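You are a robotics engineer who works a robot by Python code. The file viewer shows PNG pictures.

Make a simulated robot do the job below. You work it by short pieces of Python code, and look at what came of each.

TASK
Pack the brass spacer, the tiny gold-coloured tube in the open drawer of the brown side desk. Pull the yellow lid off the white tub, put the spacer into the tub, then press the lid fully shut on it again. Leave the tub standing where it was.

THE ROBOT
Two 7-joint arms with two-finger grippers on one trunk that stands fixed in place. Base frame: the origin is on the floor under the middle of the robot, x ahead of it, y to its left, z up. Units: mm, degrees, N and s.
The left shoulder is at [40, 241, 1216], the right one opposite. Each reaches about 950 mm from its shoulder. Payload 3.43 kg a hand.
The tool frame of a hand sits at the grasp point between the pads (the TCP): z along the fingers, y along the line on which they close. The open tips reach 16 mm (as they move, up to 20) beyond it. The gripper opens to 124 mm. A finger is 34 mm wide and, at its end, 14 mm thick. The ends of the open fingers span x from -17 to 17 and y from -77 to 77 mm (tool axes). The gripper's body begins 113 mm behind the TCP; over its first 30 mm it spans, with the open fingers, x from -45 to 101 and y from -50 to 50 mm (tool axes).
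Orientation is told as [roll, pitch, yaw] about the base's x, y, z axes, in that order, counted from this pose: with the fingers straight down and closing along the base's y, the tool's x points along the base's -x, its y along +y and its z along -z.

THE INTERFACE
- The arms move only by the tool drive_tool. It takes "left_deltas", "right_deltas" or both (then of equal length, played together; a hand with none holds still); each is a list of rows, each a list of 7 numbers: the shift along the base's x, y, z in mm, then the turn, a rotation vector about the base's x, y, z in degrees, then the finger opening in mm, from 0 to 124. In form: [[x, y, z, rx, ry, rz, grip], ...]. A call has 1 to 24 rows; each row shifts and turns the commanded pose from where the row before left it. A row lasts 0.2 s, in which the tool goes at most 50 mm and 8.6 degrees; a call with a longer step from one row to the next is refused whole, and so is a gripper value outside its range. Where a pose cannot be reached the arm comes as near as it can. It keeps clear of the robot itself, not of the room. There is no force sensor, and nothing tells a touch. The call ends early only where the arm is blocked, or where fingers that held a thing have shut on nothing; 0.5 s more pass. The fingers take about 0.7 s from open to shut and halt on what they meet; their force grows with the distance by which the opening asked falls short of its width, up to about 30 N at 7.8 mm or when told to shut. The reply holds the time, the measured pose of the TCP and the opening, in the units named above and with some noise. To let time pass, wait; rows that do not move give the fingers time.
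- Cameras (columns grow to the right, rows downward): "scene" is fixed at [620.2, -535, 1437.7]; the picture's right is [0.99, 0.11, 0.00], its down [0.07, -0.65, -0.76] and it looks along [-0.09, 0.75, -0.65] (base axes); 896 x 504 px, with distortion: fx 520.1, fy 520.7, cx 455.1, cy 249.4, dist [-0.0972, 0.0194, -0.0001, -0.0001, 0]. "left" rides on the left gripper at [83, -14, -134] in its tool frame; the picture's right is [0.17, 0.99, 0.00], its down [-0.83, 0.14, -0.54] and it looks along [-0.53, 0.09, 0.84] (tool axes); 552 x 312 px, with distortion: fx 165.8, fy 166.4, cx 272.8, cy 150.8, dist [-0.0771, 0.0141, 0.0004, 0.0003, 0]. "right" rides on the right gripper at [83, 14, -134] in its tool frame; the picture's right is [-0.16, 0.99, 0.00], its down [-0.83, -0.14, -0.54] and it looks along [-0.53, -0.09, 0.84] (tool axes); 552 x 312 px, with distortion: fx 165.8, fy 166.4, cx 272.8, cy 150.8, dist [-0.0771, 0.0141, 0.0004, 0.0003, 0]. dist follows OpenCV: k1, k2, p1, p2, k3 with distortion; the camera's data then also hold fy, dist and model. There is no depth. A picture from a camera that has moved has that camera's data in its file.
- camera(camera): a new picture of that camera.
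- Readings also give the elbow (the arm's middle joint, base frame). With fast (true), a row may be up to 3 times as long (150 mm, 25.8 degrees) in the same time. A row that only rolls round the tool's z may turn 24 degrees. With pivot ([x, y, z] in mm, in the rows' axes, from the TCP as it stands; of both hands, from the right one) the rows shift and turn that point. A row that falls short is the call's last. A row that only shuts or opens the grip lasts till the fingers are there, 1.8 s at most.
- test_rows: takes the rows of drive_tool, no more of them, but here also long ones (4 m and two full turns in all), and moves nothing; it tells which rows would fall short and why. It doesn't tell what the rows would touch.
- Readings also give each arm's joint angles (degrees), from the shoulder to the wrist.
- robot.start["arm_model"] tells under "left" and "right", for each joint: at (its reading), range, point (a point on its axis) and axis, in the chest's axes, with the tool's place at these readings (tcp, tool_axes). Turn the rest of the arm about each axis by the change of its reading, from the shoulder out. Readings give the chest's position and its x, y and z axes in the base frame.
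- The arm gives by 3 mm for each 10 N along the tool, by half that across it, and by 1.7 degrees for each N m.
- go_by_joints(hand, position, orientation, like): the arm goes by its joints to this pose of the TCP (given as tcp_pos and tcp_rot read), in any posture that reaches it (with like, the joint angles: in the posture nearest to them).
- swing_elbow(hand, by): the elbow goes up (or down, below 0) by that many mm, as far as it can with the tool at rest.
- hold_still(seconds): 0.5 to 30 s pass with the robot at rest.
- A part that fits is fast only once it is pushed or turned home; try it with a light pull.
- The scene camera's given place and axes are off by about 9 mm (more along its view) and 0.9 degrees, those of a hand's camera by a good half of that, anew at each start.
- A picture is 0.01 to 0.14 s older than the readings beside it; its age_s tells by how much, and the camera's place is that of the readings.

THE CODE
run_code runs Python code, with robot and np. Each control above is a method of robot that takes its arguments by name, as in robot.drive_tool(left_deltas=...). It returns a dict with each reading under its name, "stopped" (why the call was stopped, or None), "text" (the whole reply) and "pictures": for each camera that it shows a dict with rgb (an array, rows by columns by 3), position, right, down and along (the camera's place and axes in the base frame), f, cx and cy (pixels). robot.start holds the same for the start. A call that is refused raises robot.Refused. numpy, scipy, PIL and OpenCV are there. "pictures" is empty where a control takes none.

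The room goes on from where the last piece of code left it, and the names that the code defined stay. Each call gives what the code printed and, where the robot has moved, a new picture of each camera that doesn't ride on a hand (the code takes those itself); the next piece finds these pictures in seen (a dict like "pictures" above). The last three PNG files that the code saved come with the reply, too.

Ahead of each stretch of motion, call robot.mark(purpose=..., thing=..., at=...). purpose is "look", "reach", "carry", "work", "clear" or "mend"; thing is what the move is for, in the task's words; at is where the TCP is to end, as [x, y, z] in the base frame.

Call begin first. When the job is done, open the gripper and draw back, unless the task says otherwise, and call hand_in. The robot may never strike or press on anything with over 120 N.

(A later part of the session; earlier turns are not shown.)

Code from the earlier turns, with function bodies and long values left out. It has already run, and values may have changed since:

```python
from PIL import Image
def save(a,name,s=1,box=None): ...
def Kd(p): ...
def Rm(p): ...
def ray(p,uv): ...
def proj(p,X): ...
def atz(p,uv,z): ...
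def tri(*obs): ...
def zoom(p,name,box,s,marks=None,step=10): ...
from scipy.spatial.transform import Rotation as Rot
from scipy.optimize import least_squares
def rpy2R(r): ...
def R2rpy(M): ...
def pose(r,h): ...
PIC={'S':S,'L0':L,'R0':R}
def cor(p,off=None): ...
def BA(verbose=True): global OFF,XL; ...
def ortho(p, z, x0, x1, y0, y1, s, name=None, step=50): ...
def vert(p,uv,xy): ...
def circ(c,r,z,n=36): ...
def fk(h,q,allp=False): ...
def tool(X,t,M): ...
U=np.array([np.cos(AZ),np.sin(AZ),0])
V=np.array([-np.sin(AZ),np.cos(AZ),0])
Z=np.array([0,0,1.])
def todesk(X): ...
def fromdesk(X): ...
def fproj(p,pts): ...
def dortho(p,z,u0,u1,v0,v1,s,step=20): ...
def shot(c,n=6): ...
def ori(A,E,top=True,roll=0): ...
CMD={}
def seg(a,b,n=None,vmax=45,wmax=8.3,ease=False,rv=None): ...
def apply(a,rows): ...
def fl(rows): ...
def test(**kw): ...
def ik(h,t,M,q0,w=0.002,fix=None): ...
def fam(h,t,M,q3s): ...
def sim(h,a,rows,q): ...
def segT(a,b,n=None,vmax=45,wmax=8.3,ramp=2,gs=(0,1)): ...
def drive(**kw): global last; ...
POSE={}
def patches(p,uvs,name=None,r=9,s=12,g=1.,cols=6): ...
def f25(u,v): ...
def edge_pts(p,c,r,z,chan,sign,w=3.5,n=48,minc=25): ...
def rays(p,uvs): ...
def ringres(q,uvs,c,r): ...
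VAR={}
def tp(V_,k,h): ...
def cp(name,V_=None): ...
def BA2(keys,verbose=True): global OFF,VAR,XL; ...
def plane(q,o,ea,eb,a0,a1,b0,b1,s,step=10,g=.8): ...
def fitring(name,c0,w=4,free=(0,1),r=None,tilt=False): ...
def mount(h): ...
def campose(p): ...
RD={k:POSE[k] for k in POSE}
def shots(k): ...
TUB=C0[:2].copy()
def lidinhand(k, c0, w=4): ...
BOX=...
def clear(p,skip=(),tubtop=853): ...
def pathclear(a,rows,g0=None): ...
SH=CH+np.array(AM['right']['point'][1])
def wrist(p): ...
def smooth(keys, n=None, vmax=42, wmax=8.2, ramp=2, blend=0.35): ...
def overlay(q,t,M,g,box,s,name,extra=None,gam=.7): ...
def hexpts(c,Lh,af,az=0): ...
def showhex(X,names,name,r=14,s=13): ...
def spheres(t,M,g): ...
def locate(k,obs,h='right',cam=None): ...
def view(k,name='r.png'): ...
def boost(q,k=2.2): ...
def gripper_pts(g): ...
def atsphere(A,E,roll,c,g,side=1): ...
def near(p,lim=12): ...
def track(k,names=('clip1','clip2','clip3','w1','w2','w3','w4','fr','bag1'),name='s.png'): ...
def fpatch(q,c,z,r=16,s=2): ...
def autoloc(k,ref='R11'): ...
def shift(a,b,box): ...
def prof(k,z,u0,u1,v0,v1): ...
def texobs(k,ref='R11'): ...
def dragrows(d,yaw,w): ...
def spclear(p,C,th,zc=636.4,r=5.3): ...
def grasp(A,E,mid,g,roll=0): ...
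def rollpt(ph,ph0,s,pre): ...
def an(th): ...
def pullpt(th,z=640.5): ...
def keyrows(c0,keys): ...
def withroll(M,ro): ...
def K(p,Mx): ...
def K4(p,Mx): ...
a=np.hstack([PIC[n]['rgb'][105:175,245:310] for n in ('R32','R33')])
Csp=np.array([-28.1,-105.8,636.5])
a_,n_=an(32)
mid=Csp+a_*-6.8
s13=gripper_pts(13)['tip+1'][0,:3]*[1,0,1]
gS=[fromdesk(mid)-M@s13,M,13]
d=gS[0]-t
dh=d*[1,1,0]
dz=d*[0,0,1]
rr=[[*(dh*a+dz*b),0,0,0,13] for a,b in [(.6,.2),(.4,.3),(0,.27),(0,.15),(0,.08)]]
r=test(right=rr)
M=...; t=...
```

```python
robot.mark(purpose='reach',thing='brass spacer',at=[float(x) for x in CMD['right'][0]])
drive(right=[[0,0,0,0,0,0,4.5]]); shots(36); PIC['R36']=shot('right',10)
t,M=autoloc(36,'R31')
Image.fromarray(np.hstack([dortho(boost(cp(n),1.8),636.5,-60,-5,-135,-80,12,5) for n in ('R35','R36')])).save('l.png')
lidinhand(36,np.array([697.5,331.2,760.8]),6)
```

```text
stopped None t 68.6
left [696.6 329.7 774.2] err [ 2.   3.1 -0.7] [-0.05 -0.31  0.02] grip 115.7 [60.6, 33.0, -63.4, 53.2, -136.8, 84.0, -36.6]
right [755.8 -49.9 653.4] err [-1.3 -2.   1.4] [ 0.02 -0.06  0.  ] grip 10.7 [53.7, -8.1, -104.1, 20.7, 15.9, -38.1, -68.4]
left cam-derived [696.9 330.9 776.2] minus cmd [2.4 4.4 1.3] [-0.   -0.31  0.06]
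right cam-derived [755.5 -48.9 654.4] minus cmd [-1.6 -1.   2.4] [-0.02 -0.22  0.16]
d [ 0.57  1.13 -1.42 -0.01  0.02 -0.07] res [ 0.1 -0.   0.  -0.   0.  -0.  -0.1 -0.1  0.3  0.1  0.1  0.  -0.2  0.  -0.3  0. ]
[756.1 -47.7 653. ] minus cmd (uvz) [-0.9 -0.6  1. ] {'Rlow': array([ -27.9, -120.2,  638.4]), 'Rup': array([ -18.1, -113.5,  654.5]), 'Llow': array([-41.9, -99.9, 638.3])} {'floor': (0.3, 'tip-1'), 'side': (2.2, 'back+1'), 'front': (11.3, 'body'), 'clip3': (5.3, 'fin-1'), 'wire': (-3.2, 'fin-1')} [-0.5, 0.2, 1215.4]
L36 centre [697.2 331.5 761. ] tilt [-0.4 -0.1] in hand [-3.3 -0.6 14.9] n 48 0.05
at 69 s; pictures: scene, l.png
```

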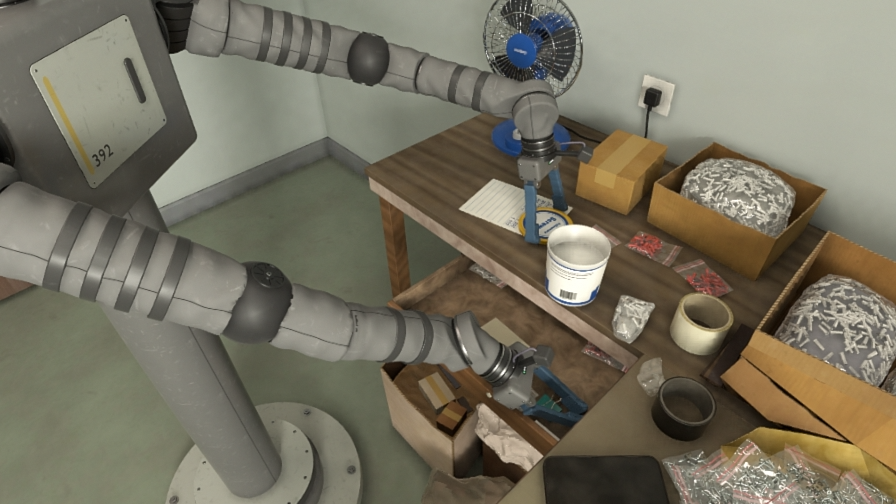

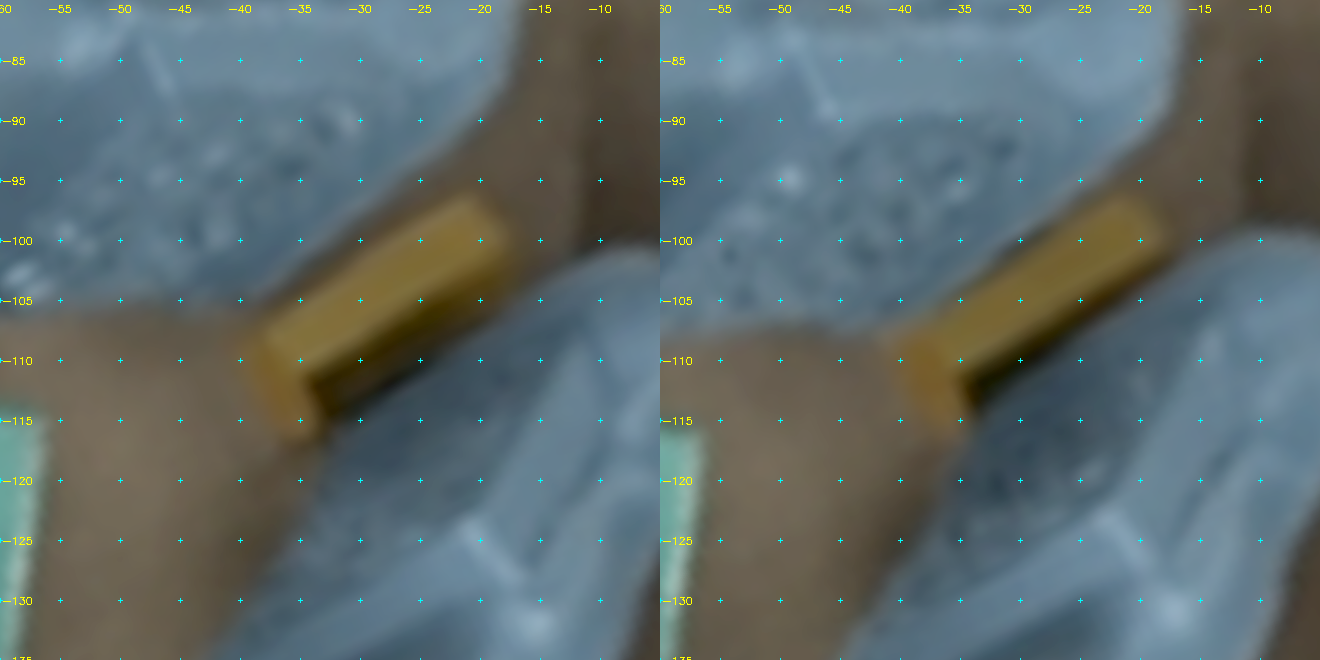

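```python
import inspect
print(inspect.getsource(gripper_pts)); print(BOX); print(SH)
G=gripper_pts(10.7)
for k,a in G.items(): print(k,a.shape,a.min(0).round(1),a.max(0).round(1))
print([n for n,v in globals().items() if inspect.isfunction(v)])
shots(37)
save(PIC['S37'],'s37.png') if False else None
Image.fromarray(PIC['S37']['rgb']).resize((1792,1008),Image.BICUBIC).save('s37.png')
Image.fromarray(PIC['R37']['rgb']).resize((1656,936),Image.BICUBIC).save('r37.png')
```

```text
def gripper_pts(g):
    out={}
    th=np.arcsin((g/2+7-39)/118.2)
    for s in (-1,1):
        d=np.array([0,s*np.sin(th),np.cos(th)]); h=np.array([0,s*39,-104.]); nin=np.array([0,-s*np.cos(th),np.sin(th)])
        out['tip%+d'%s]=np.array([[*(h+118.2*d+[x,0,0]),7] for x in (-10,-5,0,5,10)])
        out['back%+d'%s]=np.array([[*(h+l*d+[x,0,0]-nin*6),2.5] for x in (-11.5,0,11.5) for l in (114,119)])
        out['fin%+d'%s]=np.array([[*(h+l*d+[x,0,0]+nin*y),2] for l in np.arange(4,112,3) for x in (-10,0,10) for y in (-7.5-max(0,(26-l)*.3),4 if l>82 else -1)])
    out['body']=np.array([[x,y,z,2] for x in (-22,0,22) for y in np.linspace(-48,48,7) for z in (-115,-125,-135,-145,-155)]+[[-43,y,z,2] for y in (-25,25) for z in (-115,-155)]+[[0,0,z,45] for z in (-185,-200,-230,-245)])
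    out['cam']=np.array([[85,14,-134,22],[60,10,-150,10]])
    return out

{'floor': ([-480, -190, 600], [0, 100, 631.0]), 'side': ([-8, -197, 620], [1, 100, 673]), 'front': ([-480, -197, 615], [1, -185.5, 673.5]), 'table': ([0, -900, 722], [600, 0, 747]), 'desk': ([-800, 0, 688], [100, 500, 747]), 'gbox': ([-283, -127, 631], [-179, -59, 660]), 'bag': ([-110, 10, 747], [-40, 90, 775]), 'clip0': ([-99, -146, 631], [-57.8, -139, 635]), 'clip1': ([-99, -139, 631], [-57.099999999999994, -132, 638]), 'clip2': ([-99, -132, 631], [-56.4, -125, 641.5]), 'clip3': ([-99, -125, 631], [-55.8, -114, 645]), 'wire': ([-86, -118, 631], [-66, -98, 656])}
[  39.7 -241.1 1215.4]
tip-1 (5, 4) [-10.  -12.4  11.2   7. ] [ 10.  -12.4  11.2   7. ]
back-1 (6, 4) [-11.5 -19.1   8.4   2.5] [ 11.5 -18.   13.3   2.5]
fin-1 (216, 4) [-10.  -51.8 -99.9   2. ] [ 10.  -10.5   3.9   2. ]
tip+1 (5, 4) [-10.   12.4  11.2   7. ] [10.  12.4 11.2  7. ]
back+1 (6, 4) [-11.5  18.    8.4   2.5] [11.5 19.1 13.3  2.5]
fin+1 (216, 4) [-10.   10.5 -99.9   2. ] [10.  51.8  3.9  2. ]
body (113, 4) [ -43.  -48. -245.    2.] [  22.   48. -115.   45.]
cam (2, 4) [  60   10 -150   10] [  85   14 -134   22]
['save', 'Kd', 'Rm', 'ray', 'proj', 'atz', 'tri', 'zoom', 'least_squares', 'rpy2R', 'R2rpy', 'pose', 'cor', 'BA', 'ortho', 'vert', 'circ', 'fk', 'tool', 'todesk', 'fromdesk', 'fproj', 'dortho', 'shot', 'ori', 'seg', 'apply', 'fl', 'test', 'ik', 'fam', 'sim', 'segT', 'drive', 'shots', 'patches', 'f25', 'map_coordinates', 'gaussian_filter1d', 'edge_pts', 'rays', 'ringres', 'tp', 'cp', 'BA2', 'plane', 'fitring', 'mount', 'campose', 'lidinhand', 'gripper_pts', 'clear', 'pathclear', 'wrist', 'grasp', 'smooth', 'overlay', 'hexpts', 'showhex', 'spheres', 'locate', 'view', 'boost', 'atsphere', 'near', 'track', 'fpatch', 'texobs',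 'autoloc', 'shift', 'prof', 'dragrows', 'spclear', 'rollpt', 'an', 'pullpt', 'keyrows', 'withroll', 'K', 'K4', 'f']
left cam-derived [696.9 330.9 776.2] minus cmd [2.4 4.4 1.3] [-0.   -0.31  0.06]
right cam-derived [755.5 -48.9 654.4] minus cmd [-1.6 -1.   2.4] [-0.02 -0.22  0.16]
at 69 s; pictures: s37.png, r37.png
```

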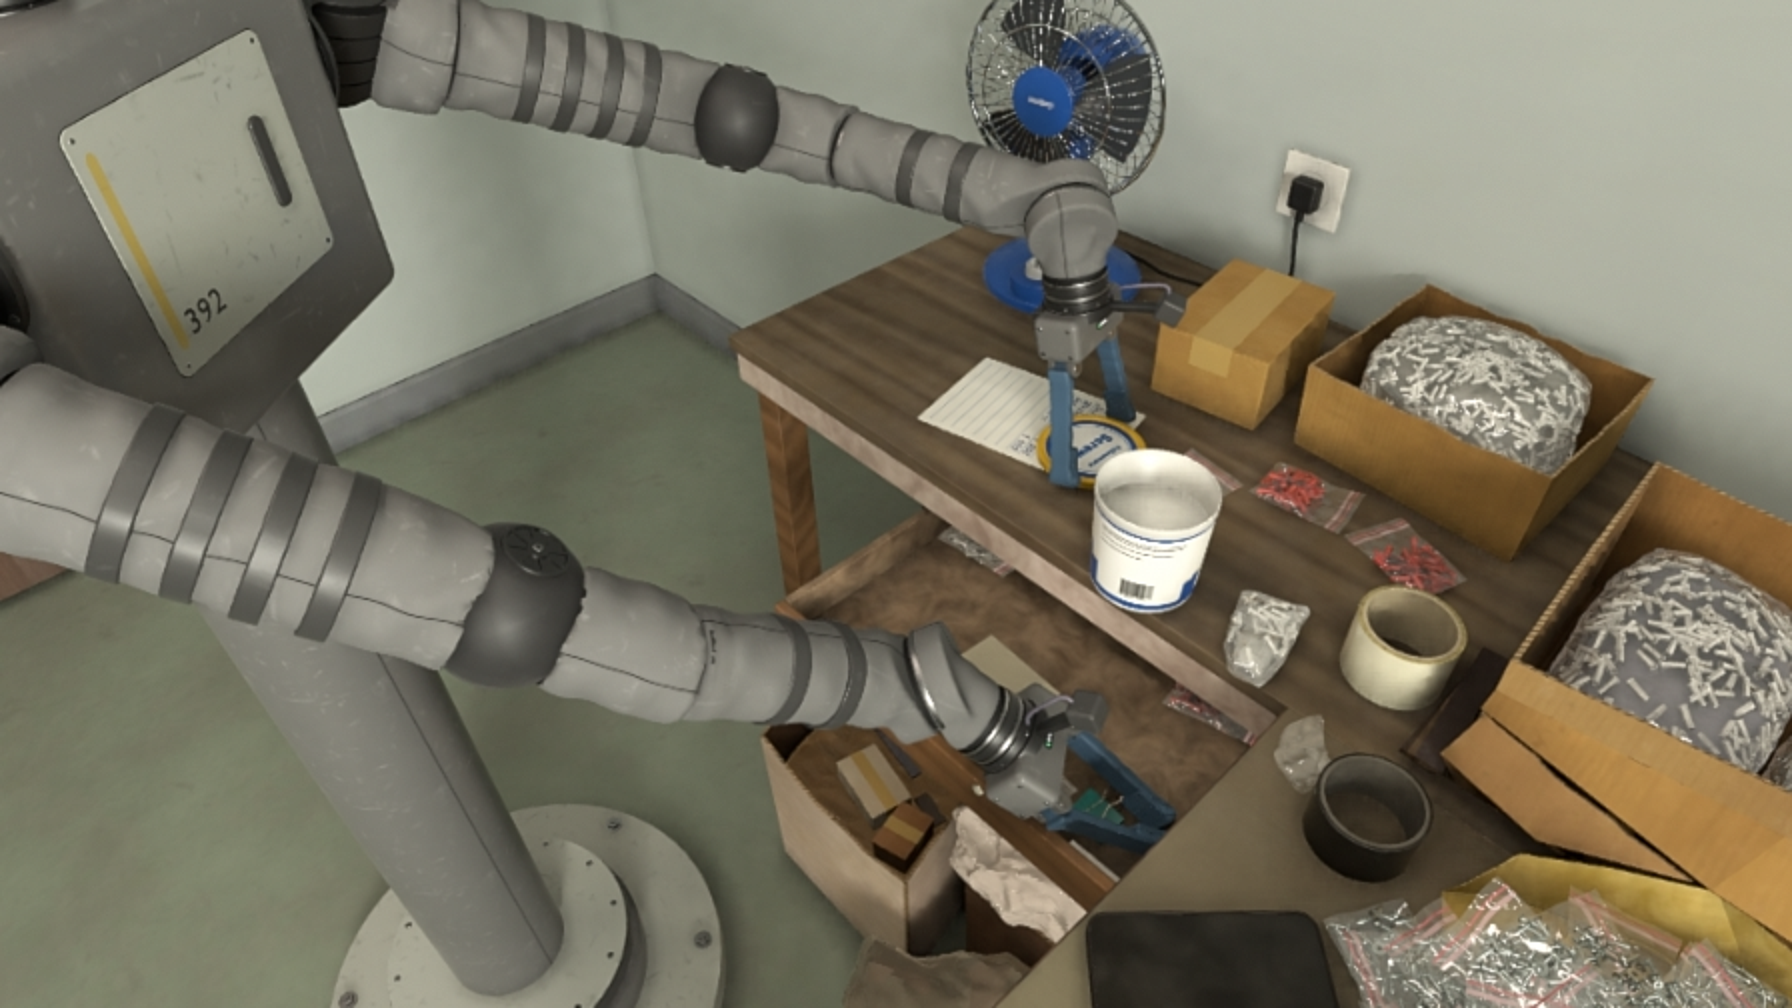

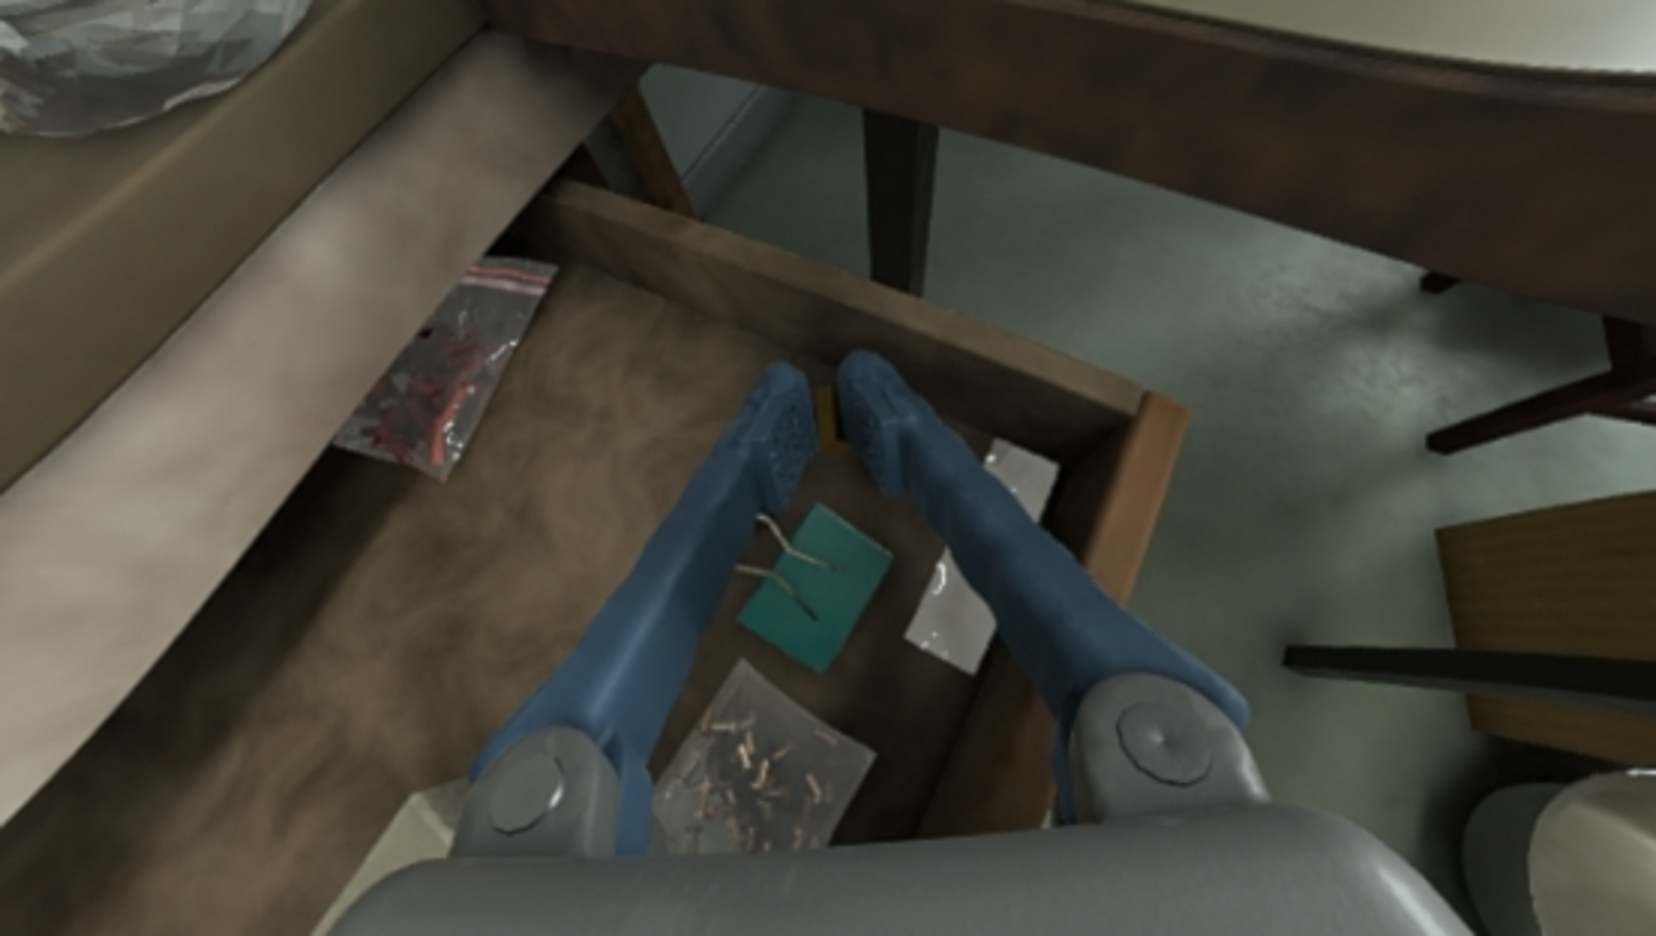

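```python
from scipy.optimize import minimize
SP=np.array([-6,0,16.])
def tubclear(t,M,g):
    a=np.vstack(list(gripper_pts(g).values())); X=a[:,:3]@M.T+t
    r=np.hypot(X[:,0]-TUB[0],X[:,1]-TUB[1]); zz=np.clip(X[:,2],747,854)
    return (np.hypot(r-(48.5+5*(zz-747)/106),X[:,2]-zz)-a[:,3]-1).min()
A0=np.degrees(np.arctan2(TUB[1]-SH[1],TUB[0]-SH[0])); print(A0)
dirr=np.array([np.cos(np.radians(A0)),np.sin(np.radians(A0)),0])
for E in (40,44,48,50,52,54,56):
    M=ori(A0,E); best=None
    for dr in np.arange(-30,32,2):
        for z in np.arange(870,780,-1):
            t=np.r_[TUB,z]+dirr*dr
            if min(tubclear(t,M,11),tubclear(t,M,18))<6 or wrist([t,M])>701: break
            if best is None or z<best[0]: best=(z,dr,round(wrist([t,M]),1),round(tubclear(t,M,18),1),(t+M@SP-np.r_[TUB,0]).round(0))
    print(E,best)
print(wrist(CMD['right']))
```

```text
29.70433082724204
40 (np.int64(834), np.int64(18), np.float64(679.6), np.float64(6.5), array([ 23.,  13., 819.]))
44 (np.int64(829), np.int64(18), np.float64(688.0), np.float64(6.2), array([ 22.,  13., 814.]))
48 (np.int64(824), np.int64(18), np.float64(697.5), np.float64(6.1), array([ 21.,  12., 808.]))
50 (np.int64(823), np.int64(16), np.float64(700.4), np.float64(6.2), array([ 19.,  11., 807.]))
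52 (np.int64(825), np.int64(12), np.float64(700.9), np.float64(6.7), array([ 15.,   8., 809.]))
54 (np.int64(827), np.int64(6), np.float64(699.7), np.float64(6.0), array([  9.,   5., 811.]))
56 (np.int64(829), np.int64(2), np.float64(700.7), np.float64(6.1), array([  5.,   3., 812.]))
700.9087045922212
at 69 s; pictures: none, as the robot has not moved
```

```python
c=CMD['right']
tgt=[c[0]+Z*18-U*5-V*1,c[1],4.5]
rows=segT([c[0],c[1],4.5],tgt,n=4,ramp=2)
print(np.round(rows,1)); print(pathclear([c[0],c[1],10.7],[r[:6]+[10.7] for r in rows]))
r=test(right=rows)
if 'every row' in r['text']:
    robot.mark(purpose='carry',thing='brass spacer',at=[753,164,826])
    drive(right=rows); print(last['chest position'])
    shots(38)
    zoom(PIC['R38'],'r38.png',(226,100,326,190),10)
    zoom(PIC['R37'],'r37.png',(226,100,326,190),10)
```

```text
[[-0.7  0.4  3.   0.   0.   0.   4.5]
 [-1.5  0.8  6.   0.   0.   0.   4.5]
 [-1.5  0.8  6.   0.   0.   0.   4.5]
 [-0.7  0.4  3.   0.   0.   0.   4.5]]
{'floor': (0.3, 'tip-1', 1), 'side': (1.6, 'back+1', 1), 'front': (11.6, 'body', 1), 'table': (45.0, 'fin+1', 4), 'desk': (86.5, 'back-1', 4), 'gbox': (49.2, 'body', 1), 'bag': (117.6, 'fin-1', 4), 'clip0': (22.4, 'fin+1', 1), 'clip1': (18.8, 'fin+1', 1), 'clip2': (15.9, 'fin+1', 1), 'clip3': (5.9, 'fin-1', 1), 'wire': (-3.1, 'fin-1', 1), 'tub': (108.0, 'fin-1', 4)}
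every row is in reach
stopped None t 69.8
left [696.8 329.6 774.1] err [ 2.2  3.  -0.8] [-0.05 -0.31  0.02] grip 115.7 [60.6, 33.0, -63.4, 53.2, -136.8, 84.0, -36.6]
right [751.5 -46.5 670.4] err [-1.2 -1.1  0.4] [-0.04 -0.06  0.02] grip 10.7 [55.7, -2.3, -102.0, 34.1, 17.8, -46.9, -67.1]
[-0.3, 0.2, 1215.4]
left cam-derived [697.  330.8 776.1] minus cmd [2.4 4.3 1.2] [-0.   -0.29  0.06]
right cam-derived [752.5 -45.1 670.4] minus cmd [-0.2  0.3  0.4] [-0.04 -0.24  0.07]
at 70 s; pictures: scene, r38.png, r37.png
```

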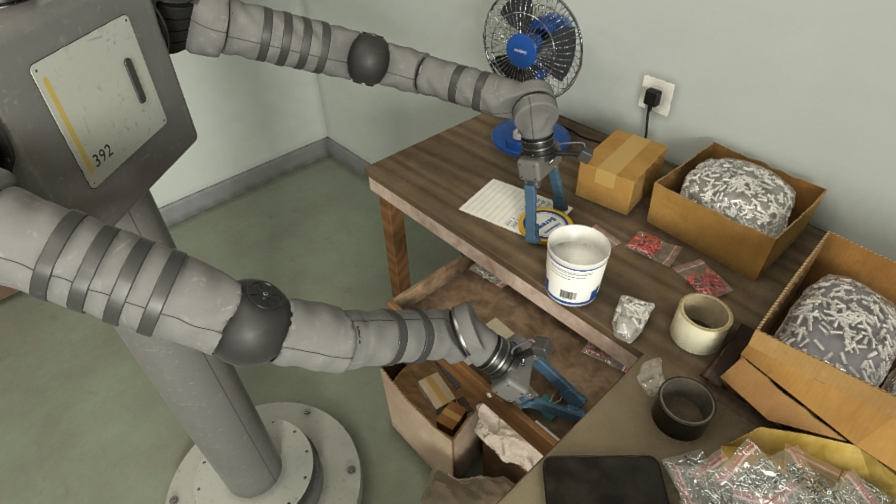

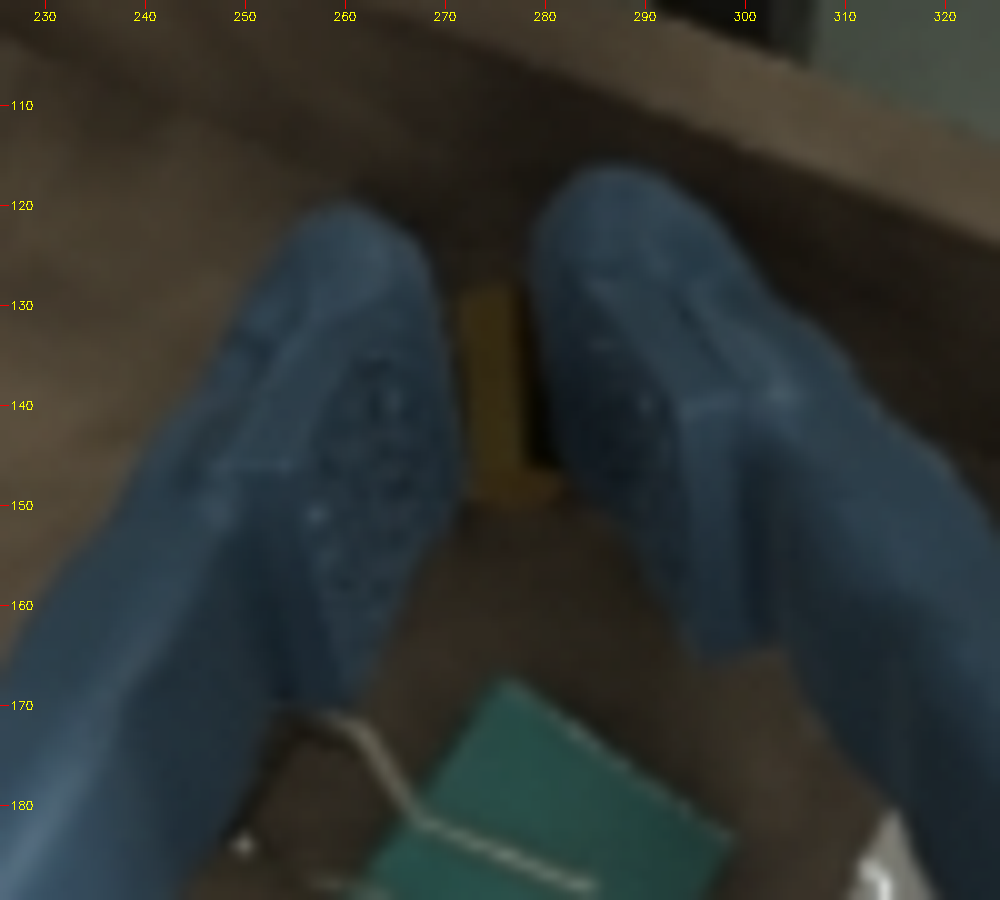

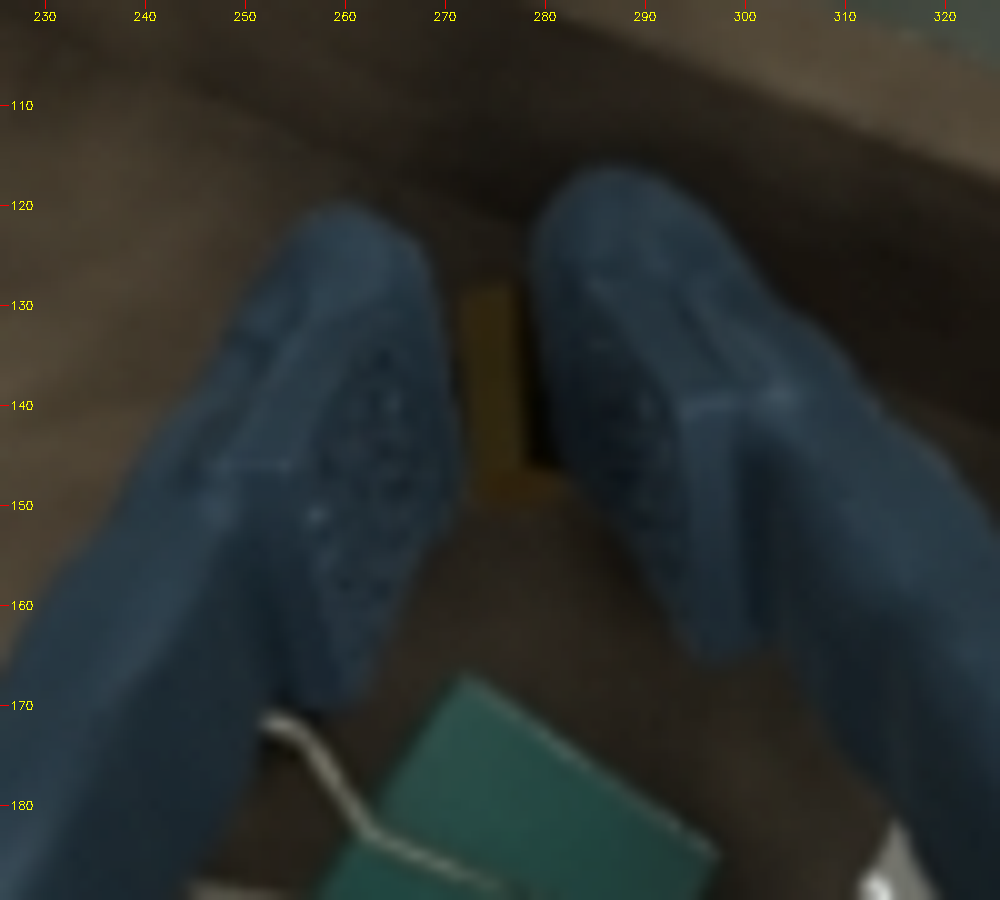

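```python
for k in sorted(POSE)[:8]: print(k,POSE[k]['right'][0].round(1),RD[k]['right'][0] if k in RD else None, POSE[k]['left'][0].round(1))
MT=ori(A0,50)
REL=[np.r_[TUB,825]+dirr*14,MT,4.5]
c=CMD['right']; c0=[c[0],c[1],4.5]
k1=[c[0]+Z*120-U*42+V*15,ori(0,40),4.5,26]
k2=[np.r_[TUB,893]-dirr*8+np.array([0,-62,0]),ori(20,47),4.5,30]
k3=[np.r_[TUB,887]-dirr*8,MT,4.5,26]
# spline path for an even, gentle speed
from scipy.interpolate import CubicSpline, PchipInterpolator
from scipy.spatial.transform import RotationSpline
def spline(keys,n,ramp=3):
    P=np.array([k[0] for k in keys]); s=np.r_[0,np.cumsum(np.linalg.norm(np.diff(P,axis=0),axis=1))]; s/=s[-1]
    cs=CubicSpline(s,P,bc_type='natural'); rs=RotationSpline(s,Rot.from_matrix([k[1] for k in keys])); gs=PchipInterpolator(s,[k[2] for k in keys])
    w=np.array([min(1,(i+1)/(ramp+1),(n-i)/(ramp+1)) for i in range(n)]); u=np.clip(np.cumsum(w)/w.sum(),0,1)
    return keyrows(keys[0],[[cs(x),rs(x).as_matrix(),float(gs(x))] for x in u])
k2=[np.r_[TUB,884]-dirr*12+np.array([0,-75,0]),ori(17,46),4.5]
rows=spline([c0,k1,k2,k3],16)
print(np.round(rows,1))
p=c0
for r_ in rows:
    p=apply(p,[r_]); cl=clear([p[0],p[1],11]); print(p[0].round(0),todesk(p[0]).round(0),round(wrist(p)),{k:v[0] for k,v in cl.items() if v[0]<40 and not k.startswith('clip')})
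r=test(right=rows)
```

```text
0 [ 399.5 -113.9 1074.3] [ 399.8 -116.  1075. ] [ 348.9  227.2 1175.3]
1 [668.5 125.  815.1] [668.4 122.8 815.5] [740.4 160.4 899.8]
2 [740.7 159.8 791.4] [741.  158.6 791.1] [745.3 163.  856.2]
3 [741.  159.2 791.6] [741.3 158.3 790. ] [743.8 160.5 856.7]
4 [741.1 159.2 791.6] [741.3 158.3 790. ] [744.1 160.7 872.8]
5 [728.9 -59.5 688.4] [727.6 -60.2 686.9] [733.4 303.4 916.7]
6 [728.9 -59.6 688.3] None [733.4 303.4 916.7]
7 [728.9 -59.5 688.4] [727.6 -60.1 687. ] [697.2 330.7 776.1]
[[-1.5  1.4  6.   0.   0.2  0.3  4.5]
 [-2.9  2.9 12.   0.   0.3  0.5  4.5]
 [-4.3  4.6 18.   0.   0.5  0.6  4.5]
 [-5.2  6.7 24.   0.1  0.6  0.8  4.5]
 [-4.4  7.9 24.   0.   0.7  1.   4.5]
 [-3.2  9.5 24.1  0.   0.8  1.4  4.5]
 [-1.7 11.6 24.2 -0.   0.9  2.1  4.5]
 [-0.3 13.9 23.6 -0.   1.1  2.8  4.5]
 [ 0.8 16.2 21.6 -0.1  1.2  3.3  4.5]
 [ 1.4 18.6 18.3 -0.2  1.3  3.7  4.5]
 [ 1.7 20.9 13.7 -0.3  1.3  4.   4.5]
 [ 1.5 23.2  7.7 -0.4  1.3  4.2  4.5]
 [ 1.2 25.2  2.2 -0.5  1.2  4.2  4.5]
 [ 0.8 19.7 -0.7 -0.4  0.9  3.2  4.5]
 [ 0.5 13.3 -1.  -0.3  0.6  2.1  4.5]
 [ 0.2  6.7 -0.6 -0.1  0.3  1.1  4.5]]
[751. -44. 676.] [ -44. -112.  676.] 683 {'floor': 23.3, 'side': 9.1, 'front': 28.8, 'wire': 10.3}
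[748. -41. 688.] [ -48. -112.  688.] 675 {'floor': 35.2, 'side': 18.8, 'front': 38.0, 'table': 36.3, 'wire': 14.9}
[744. -36. 706.] [ -54. -111.  706.] 662 {'side': 33.4, 'table': 30.2, 'wire': 28.9}
[739. -30. 730.] [ -62. -109.  730.] 647 {'table': 34.7}
[734. -22. 754.] [ -71. -106.  754.] 633 {}
[731. -12. 778.] [ -79. -101.  778.] 621 {}
[730.  -1. 802.] [-88. -93. 802.] 612 {}
[729.  13. 826.] [-97. -82. 826.] 606 {}
[730.  29. 847.] [-107.  -70.  847.] 603 {}
[732.  48. 866.] [-118.  -54.  866.] 606 {'tub': 36.6}
[733.  69. 879.] [-130.  -37.  879.] 612 {'tub': 20.4}
[735.  92. 887.] [-144.  -19.  887.] 622 {'tub': 11.7}
[736. 117. 889.] [-159.    1.  889.] 636 {'tub': 13.4}
[737. 137. 889.] [-171.   17.  889.] 648 {'tub': 18.9}
[737. 150. 888.] [-179.   28.  888.] 657 {'tub': 28.2}
[737. 157. 887.] [-183.   33.  887.] 661 {'tub': 33.6}
every row is in reach
at 70 s; pictures: scene
```

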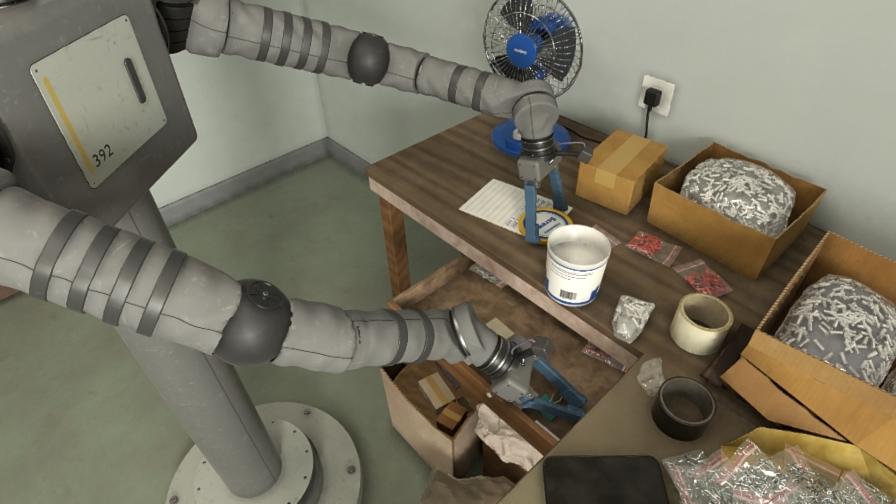

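```python
k2=[np.r_[TUB,897]-dirr*12+np.array([0,-72,0]),ori(17,46),4.5]
k3=[np.r_[TUB,884]-dirr*2+np.array([0,-2,0]),MT,4.5]
rows=spline([c0,k1,k2,k3],16)
pc=pathclear([c0[0],c0[1],10.7],[r_[:6]+[10.7] for r_ in rows]); print(pc)
r=test(right=rows)
if 'every row' in r['text'] and pc['tub'][0]>17:
    robot.mark(purpose='carry',thing='brass spacer',at=[float(x) for x in REL[0]])
    drive(right=rows); print(last['chest position'])
    shots(39)
    Image.fromarray(PIC['R39']['rgb']).resize((1656,936),Image.BICUBIC).save('r39.png')
    zoom(PIC['S39'],'s39.png',(470,130,670,320),5)
```

```text
{'floor': (19.3, 'tip-1', 1), 'side': (7.1, 'back+1', 1), 'front': (25.9, 'fin+1', 1), 'table': (30.7, 'back+1', 3), 'desk': (77.4, 'back-1', 6), 'gbox': (59.5, 'body', 1), 'bag': (80.4, 'back-1', 7), 'clip0': (31.3, 'tip+1', 1), 'clip1': (26.1, 'tip+1', 1), 'clip2': (21.8, 'tip+1', 1), 'clip3': (13.5, 'tip-1', 1), 'wire': (8.1, 'fin-1', 1), 'tub': (18.6, 'tip+1', 14)}
every row is in reach
stopped None t 73.5
left [696.8 329.5 774.2] err [ 2.2  2.9 -0.7] [-0.05 -0.31  0.02] grip 115.7 [60.6, 32.9, -63.4, 53.2, -136.8, 84.0, -36.6]
right [740.4 157.5 885.5] err [-2.3 -0.4  1.5] [ 0.27  0.15 -0.25] grip 10.7 [77.0, -5.9, -92.8, 48.2, 72.6, -53.0, -129.4]
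[-0.3, 0.2, 1215.4]
left cam-derived [697.1 330.7 776.2] minus cmd [2.6 4.2 1.3] [ 0.   -0.3   0.05]
right cam-derived [739.8 158.9 884.8] minus cmd [-2.9  0.9  0.8] [ 0.32  0.07 -0.08]
at 74 s; pictures: scene, r39.png, s39.png
```

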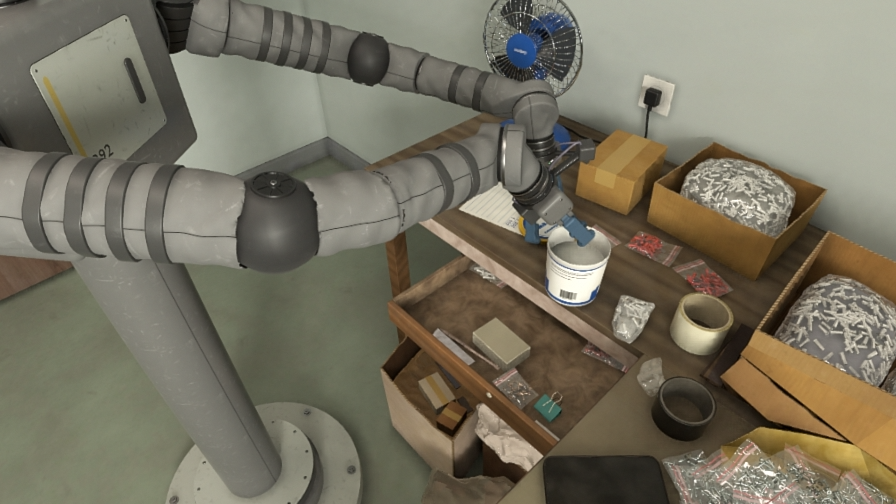

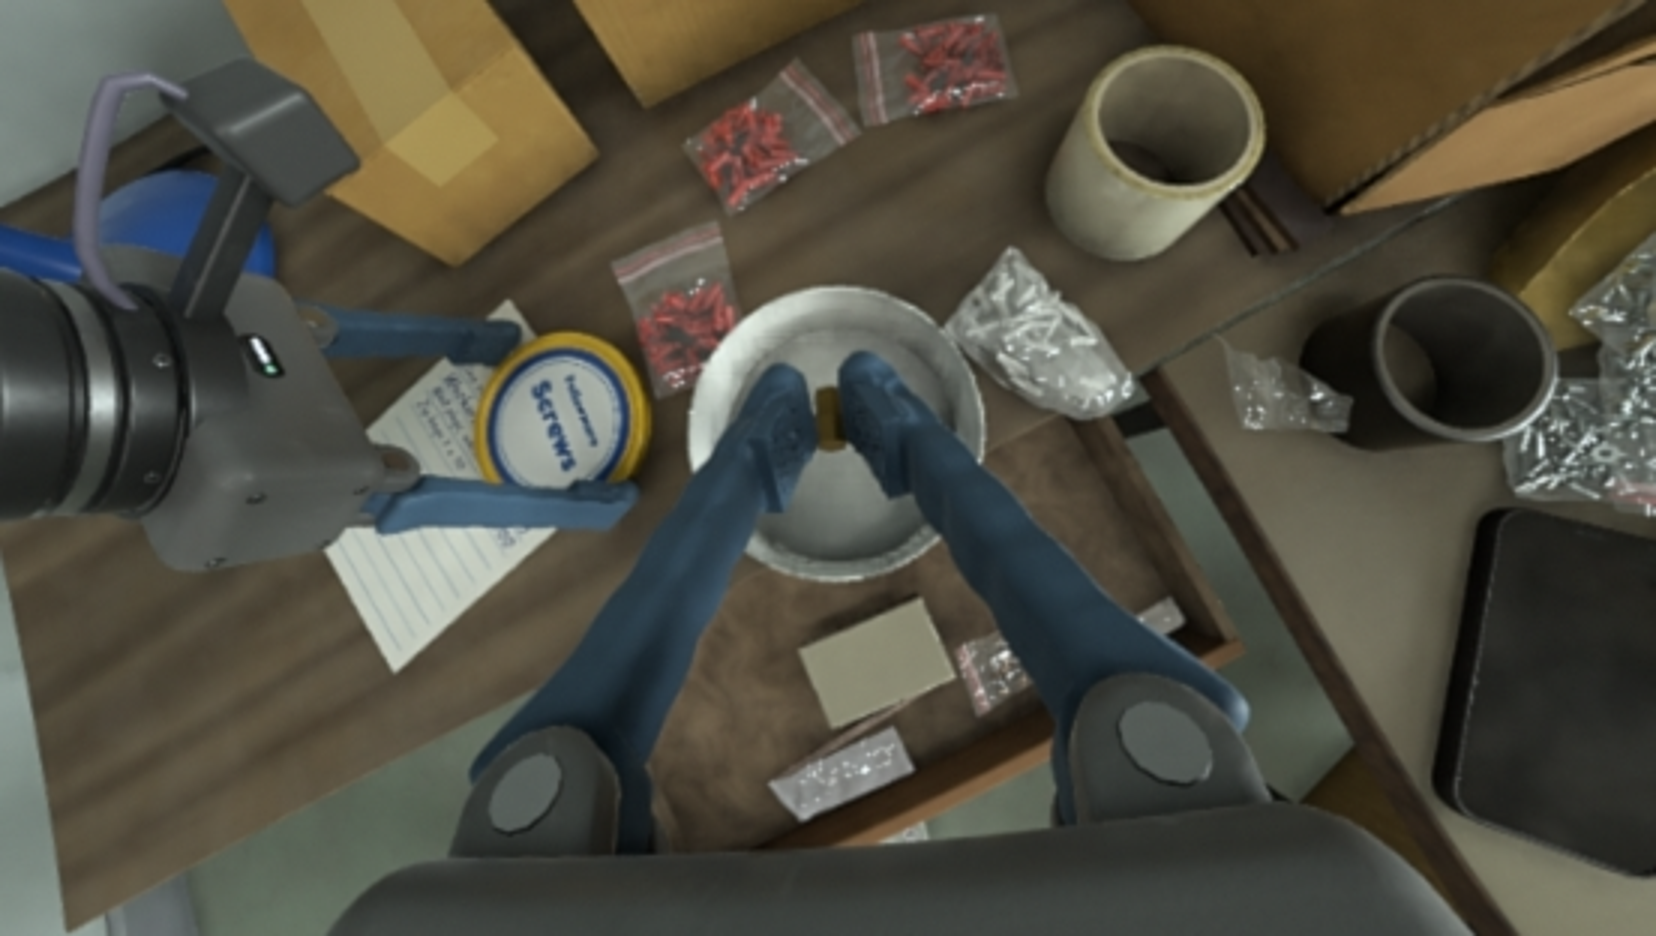

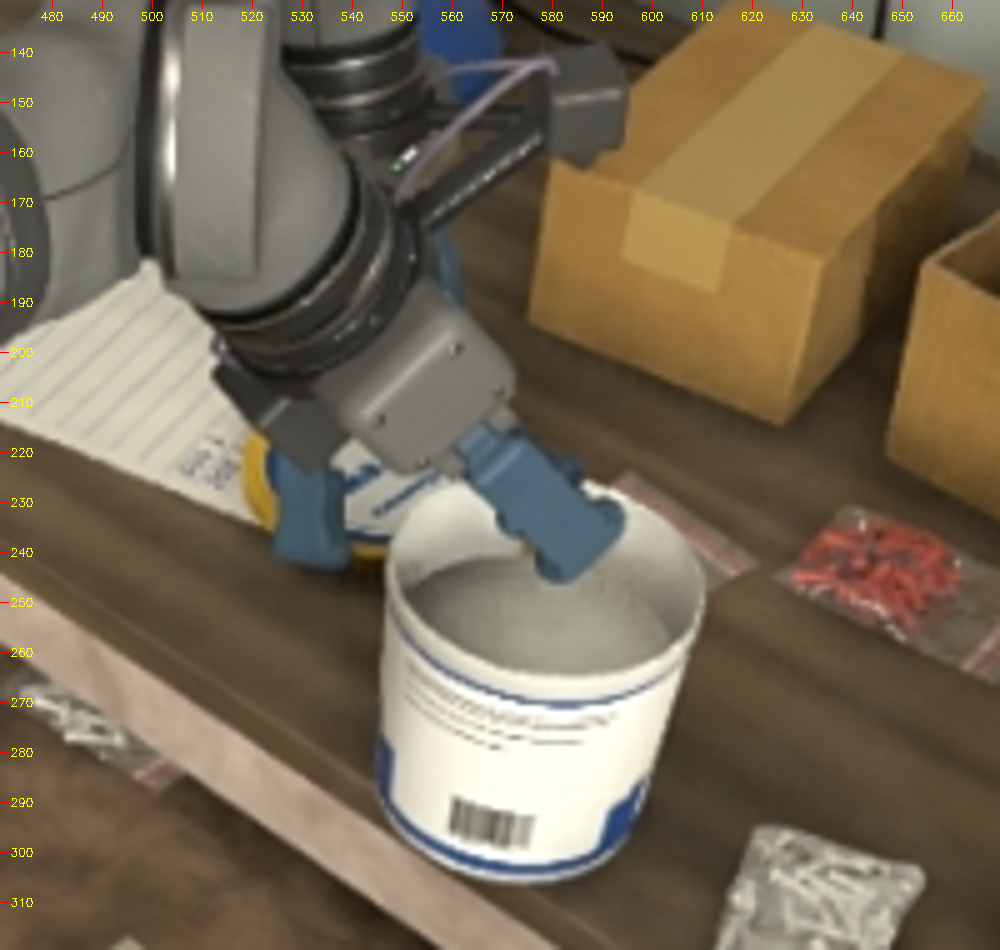

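```python
def fitrim(name,c0,r0=53.5,w=5,minc=40):
    q=cp(name); e=edge_pts(PIC[name],c0,r0,c0[2],[.33,.33,.33],-1,w,minc=minc)
    s=least_squares(lambda x:ringres(q,e,np.array([x[0],x[1],c0[2]]),x[2]),[c0[0],c0[1],r0],loss='cauchy',f_scale=.3)
    print(name,'rim',s.x.round(2),len(e),np.median(np.abs(s.fun)).round(2)); return s.x,e
x,e=fitrim('R39',np.r_[TUB,854])
zoom(PIC['R39'],'a.png',(220,85,340,205),8,marks=e)
x2,e2=fitrim('S38',np.r_[TUB,854])
zoom(PIC['S38'],'b.png',(535,215,625,315),10,marks=e2)
```

```text
R39 rim [743.56 161.72  54.76] 29 0.08
S38 rim [744.98 160.63  55.08] 32 0.12
at 74 s; pictures: a.png, b.png
```

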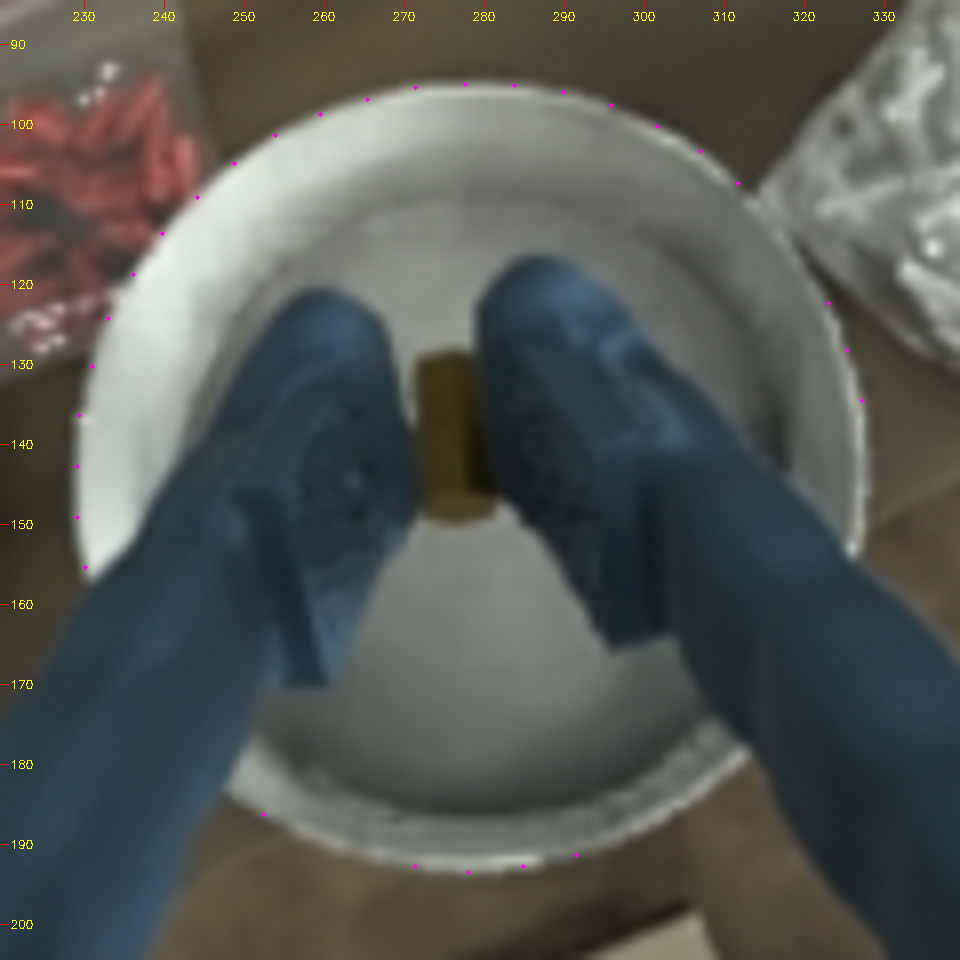

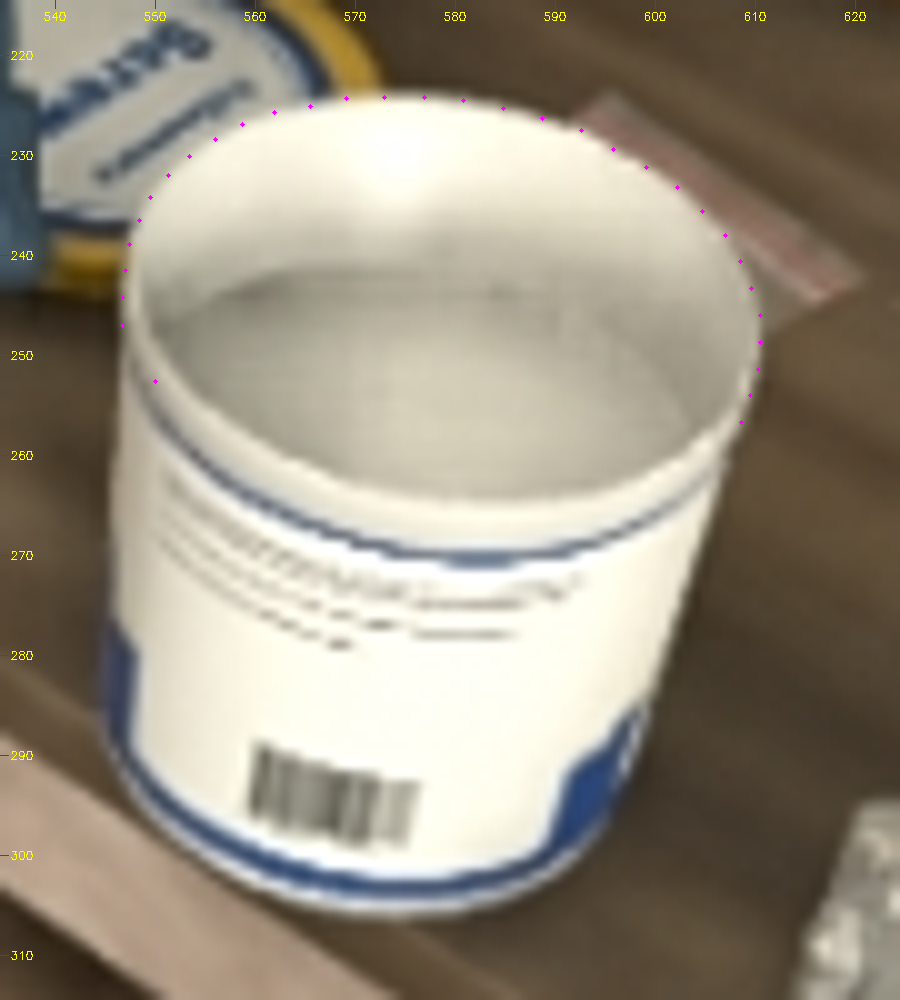

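```python
def stretch(a,lo,hi): return np.clip((a.astype(float)-lo)/(hi-lo)*255,0,255).astype('u1')
pr=shot('right',12); ps=shot('scene',12); pl=shot('left',12)
def rr(z): return 47.8+5*(z-747)/106
def mk(name,zs): 
    q=cp(name); return np.vstack([np.stack(fproj(q,circ(TUB,rr(z),z,24)),1) for z in zs])
zoom(stretch(pr['rgb'],50,200),'a.png',(220,85,340,205),8,marks=mk('R39',[820,750]))
zoom(stretch(PIC['S38']['rgb'],130,255),'b.png',(535,215,625,315),10,marks=mk('S38',[815]))
Image.fromarray(np.vstack([pl['rgb'],PIC['L5']['rgb']])).resize((1104,1248),Image.BICUBIC).save('c.png')
```

```text
at 74 s; pictures: a.png, b.png, c.png
```

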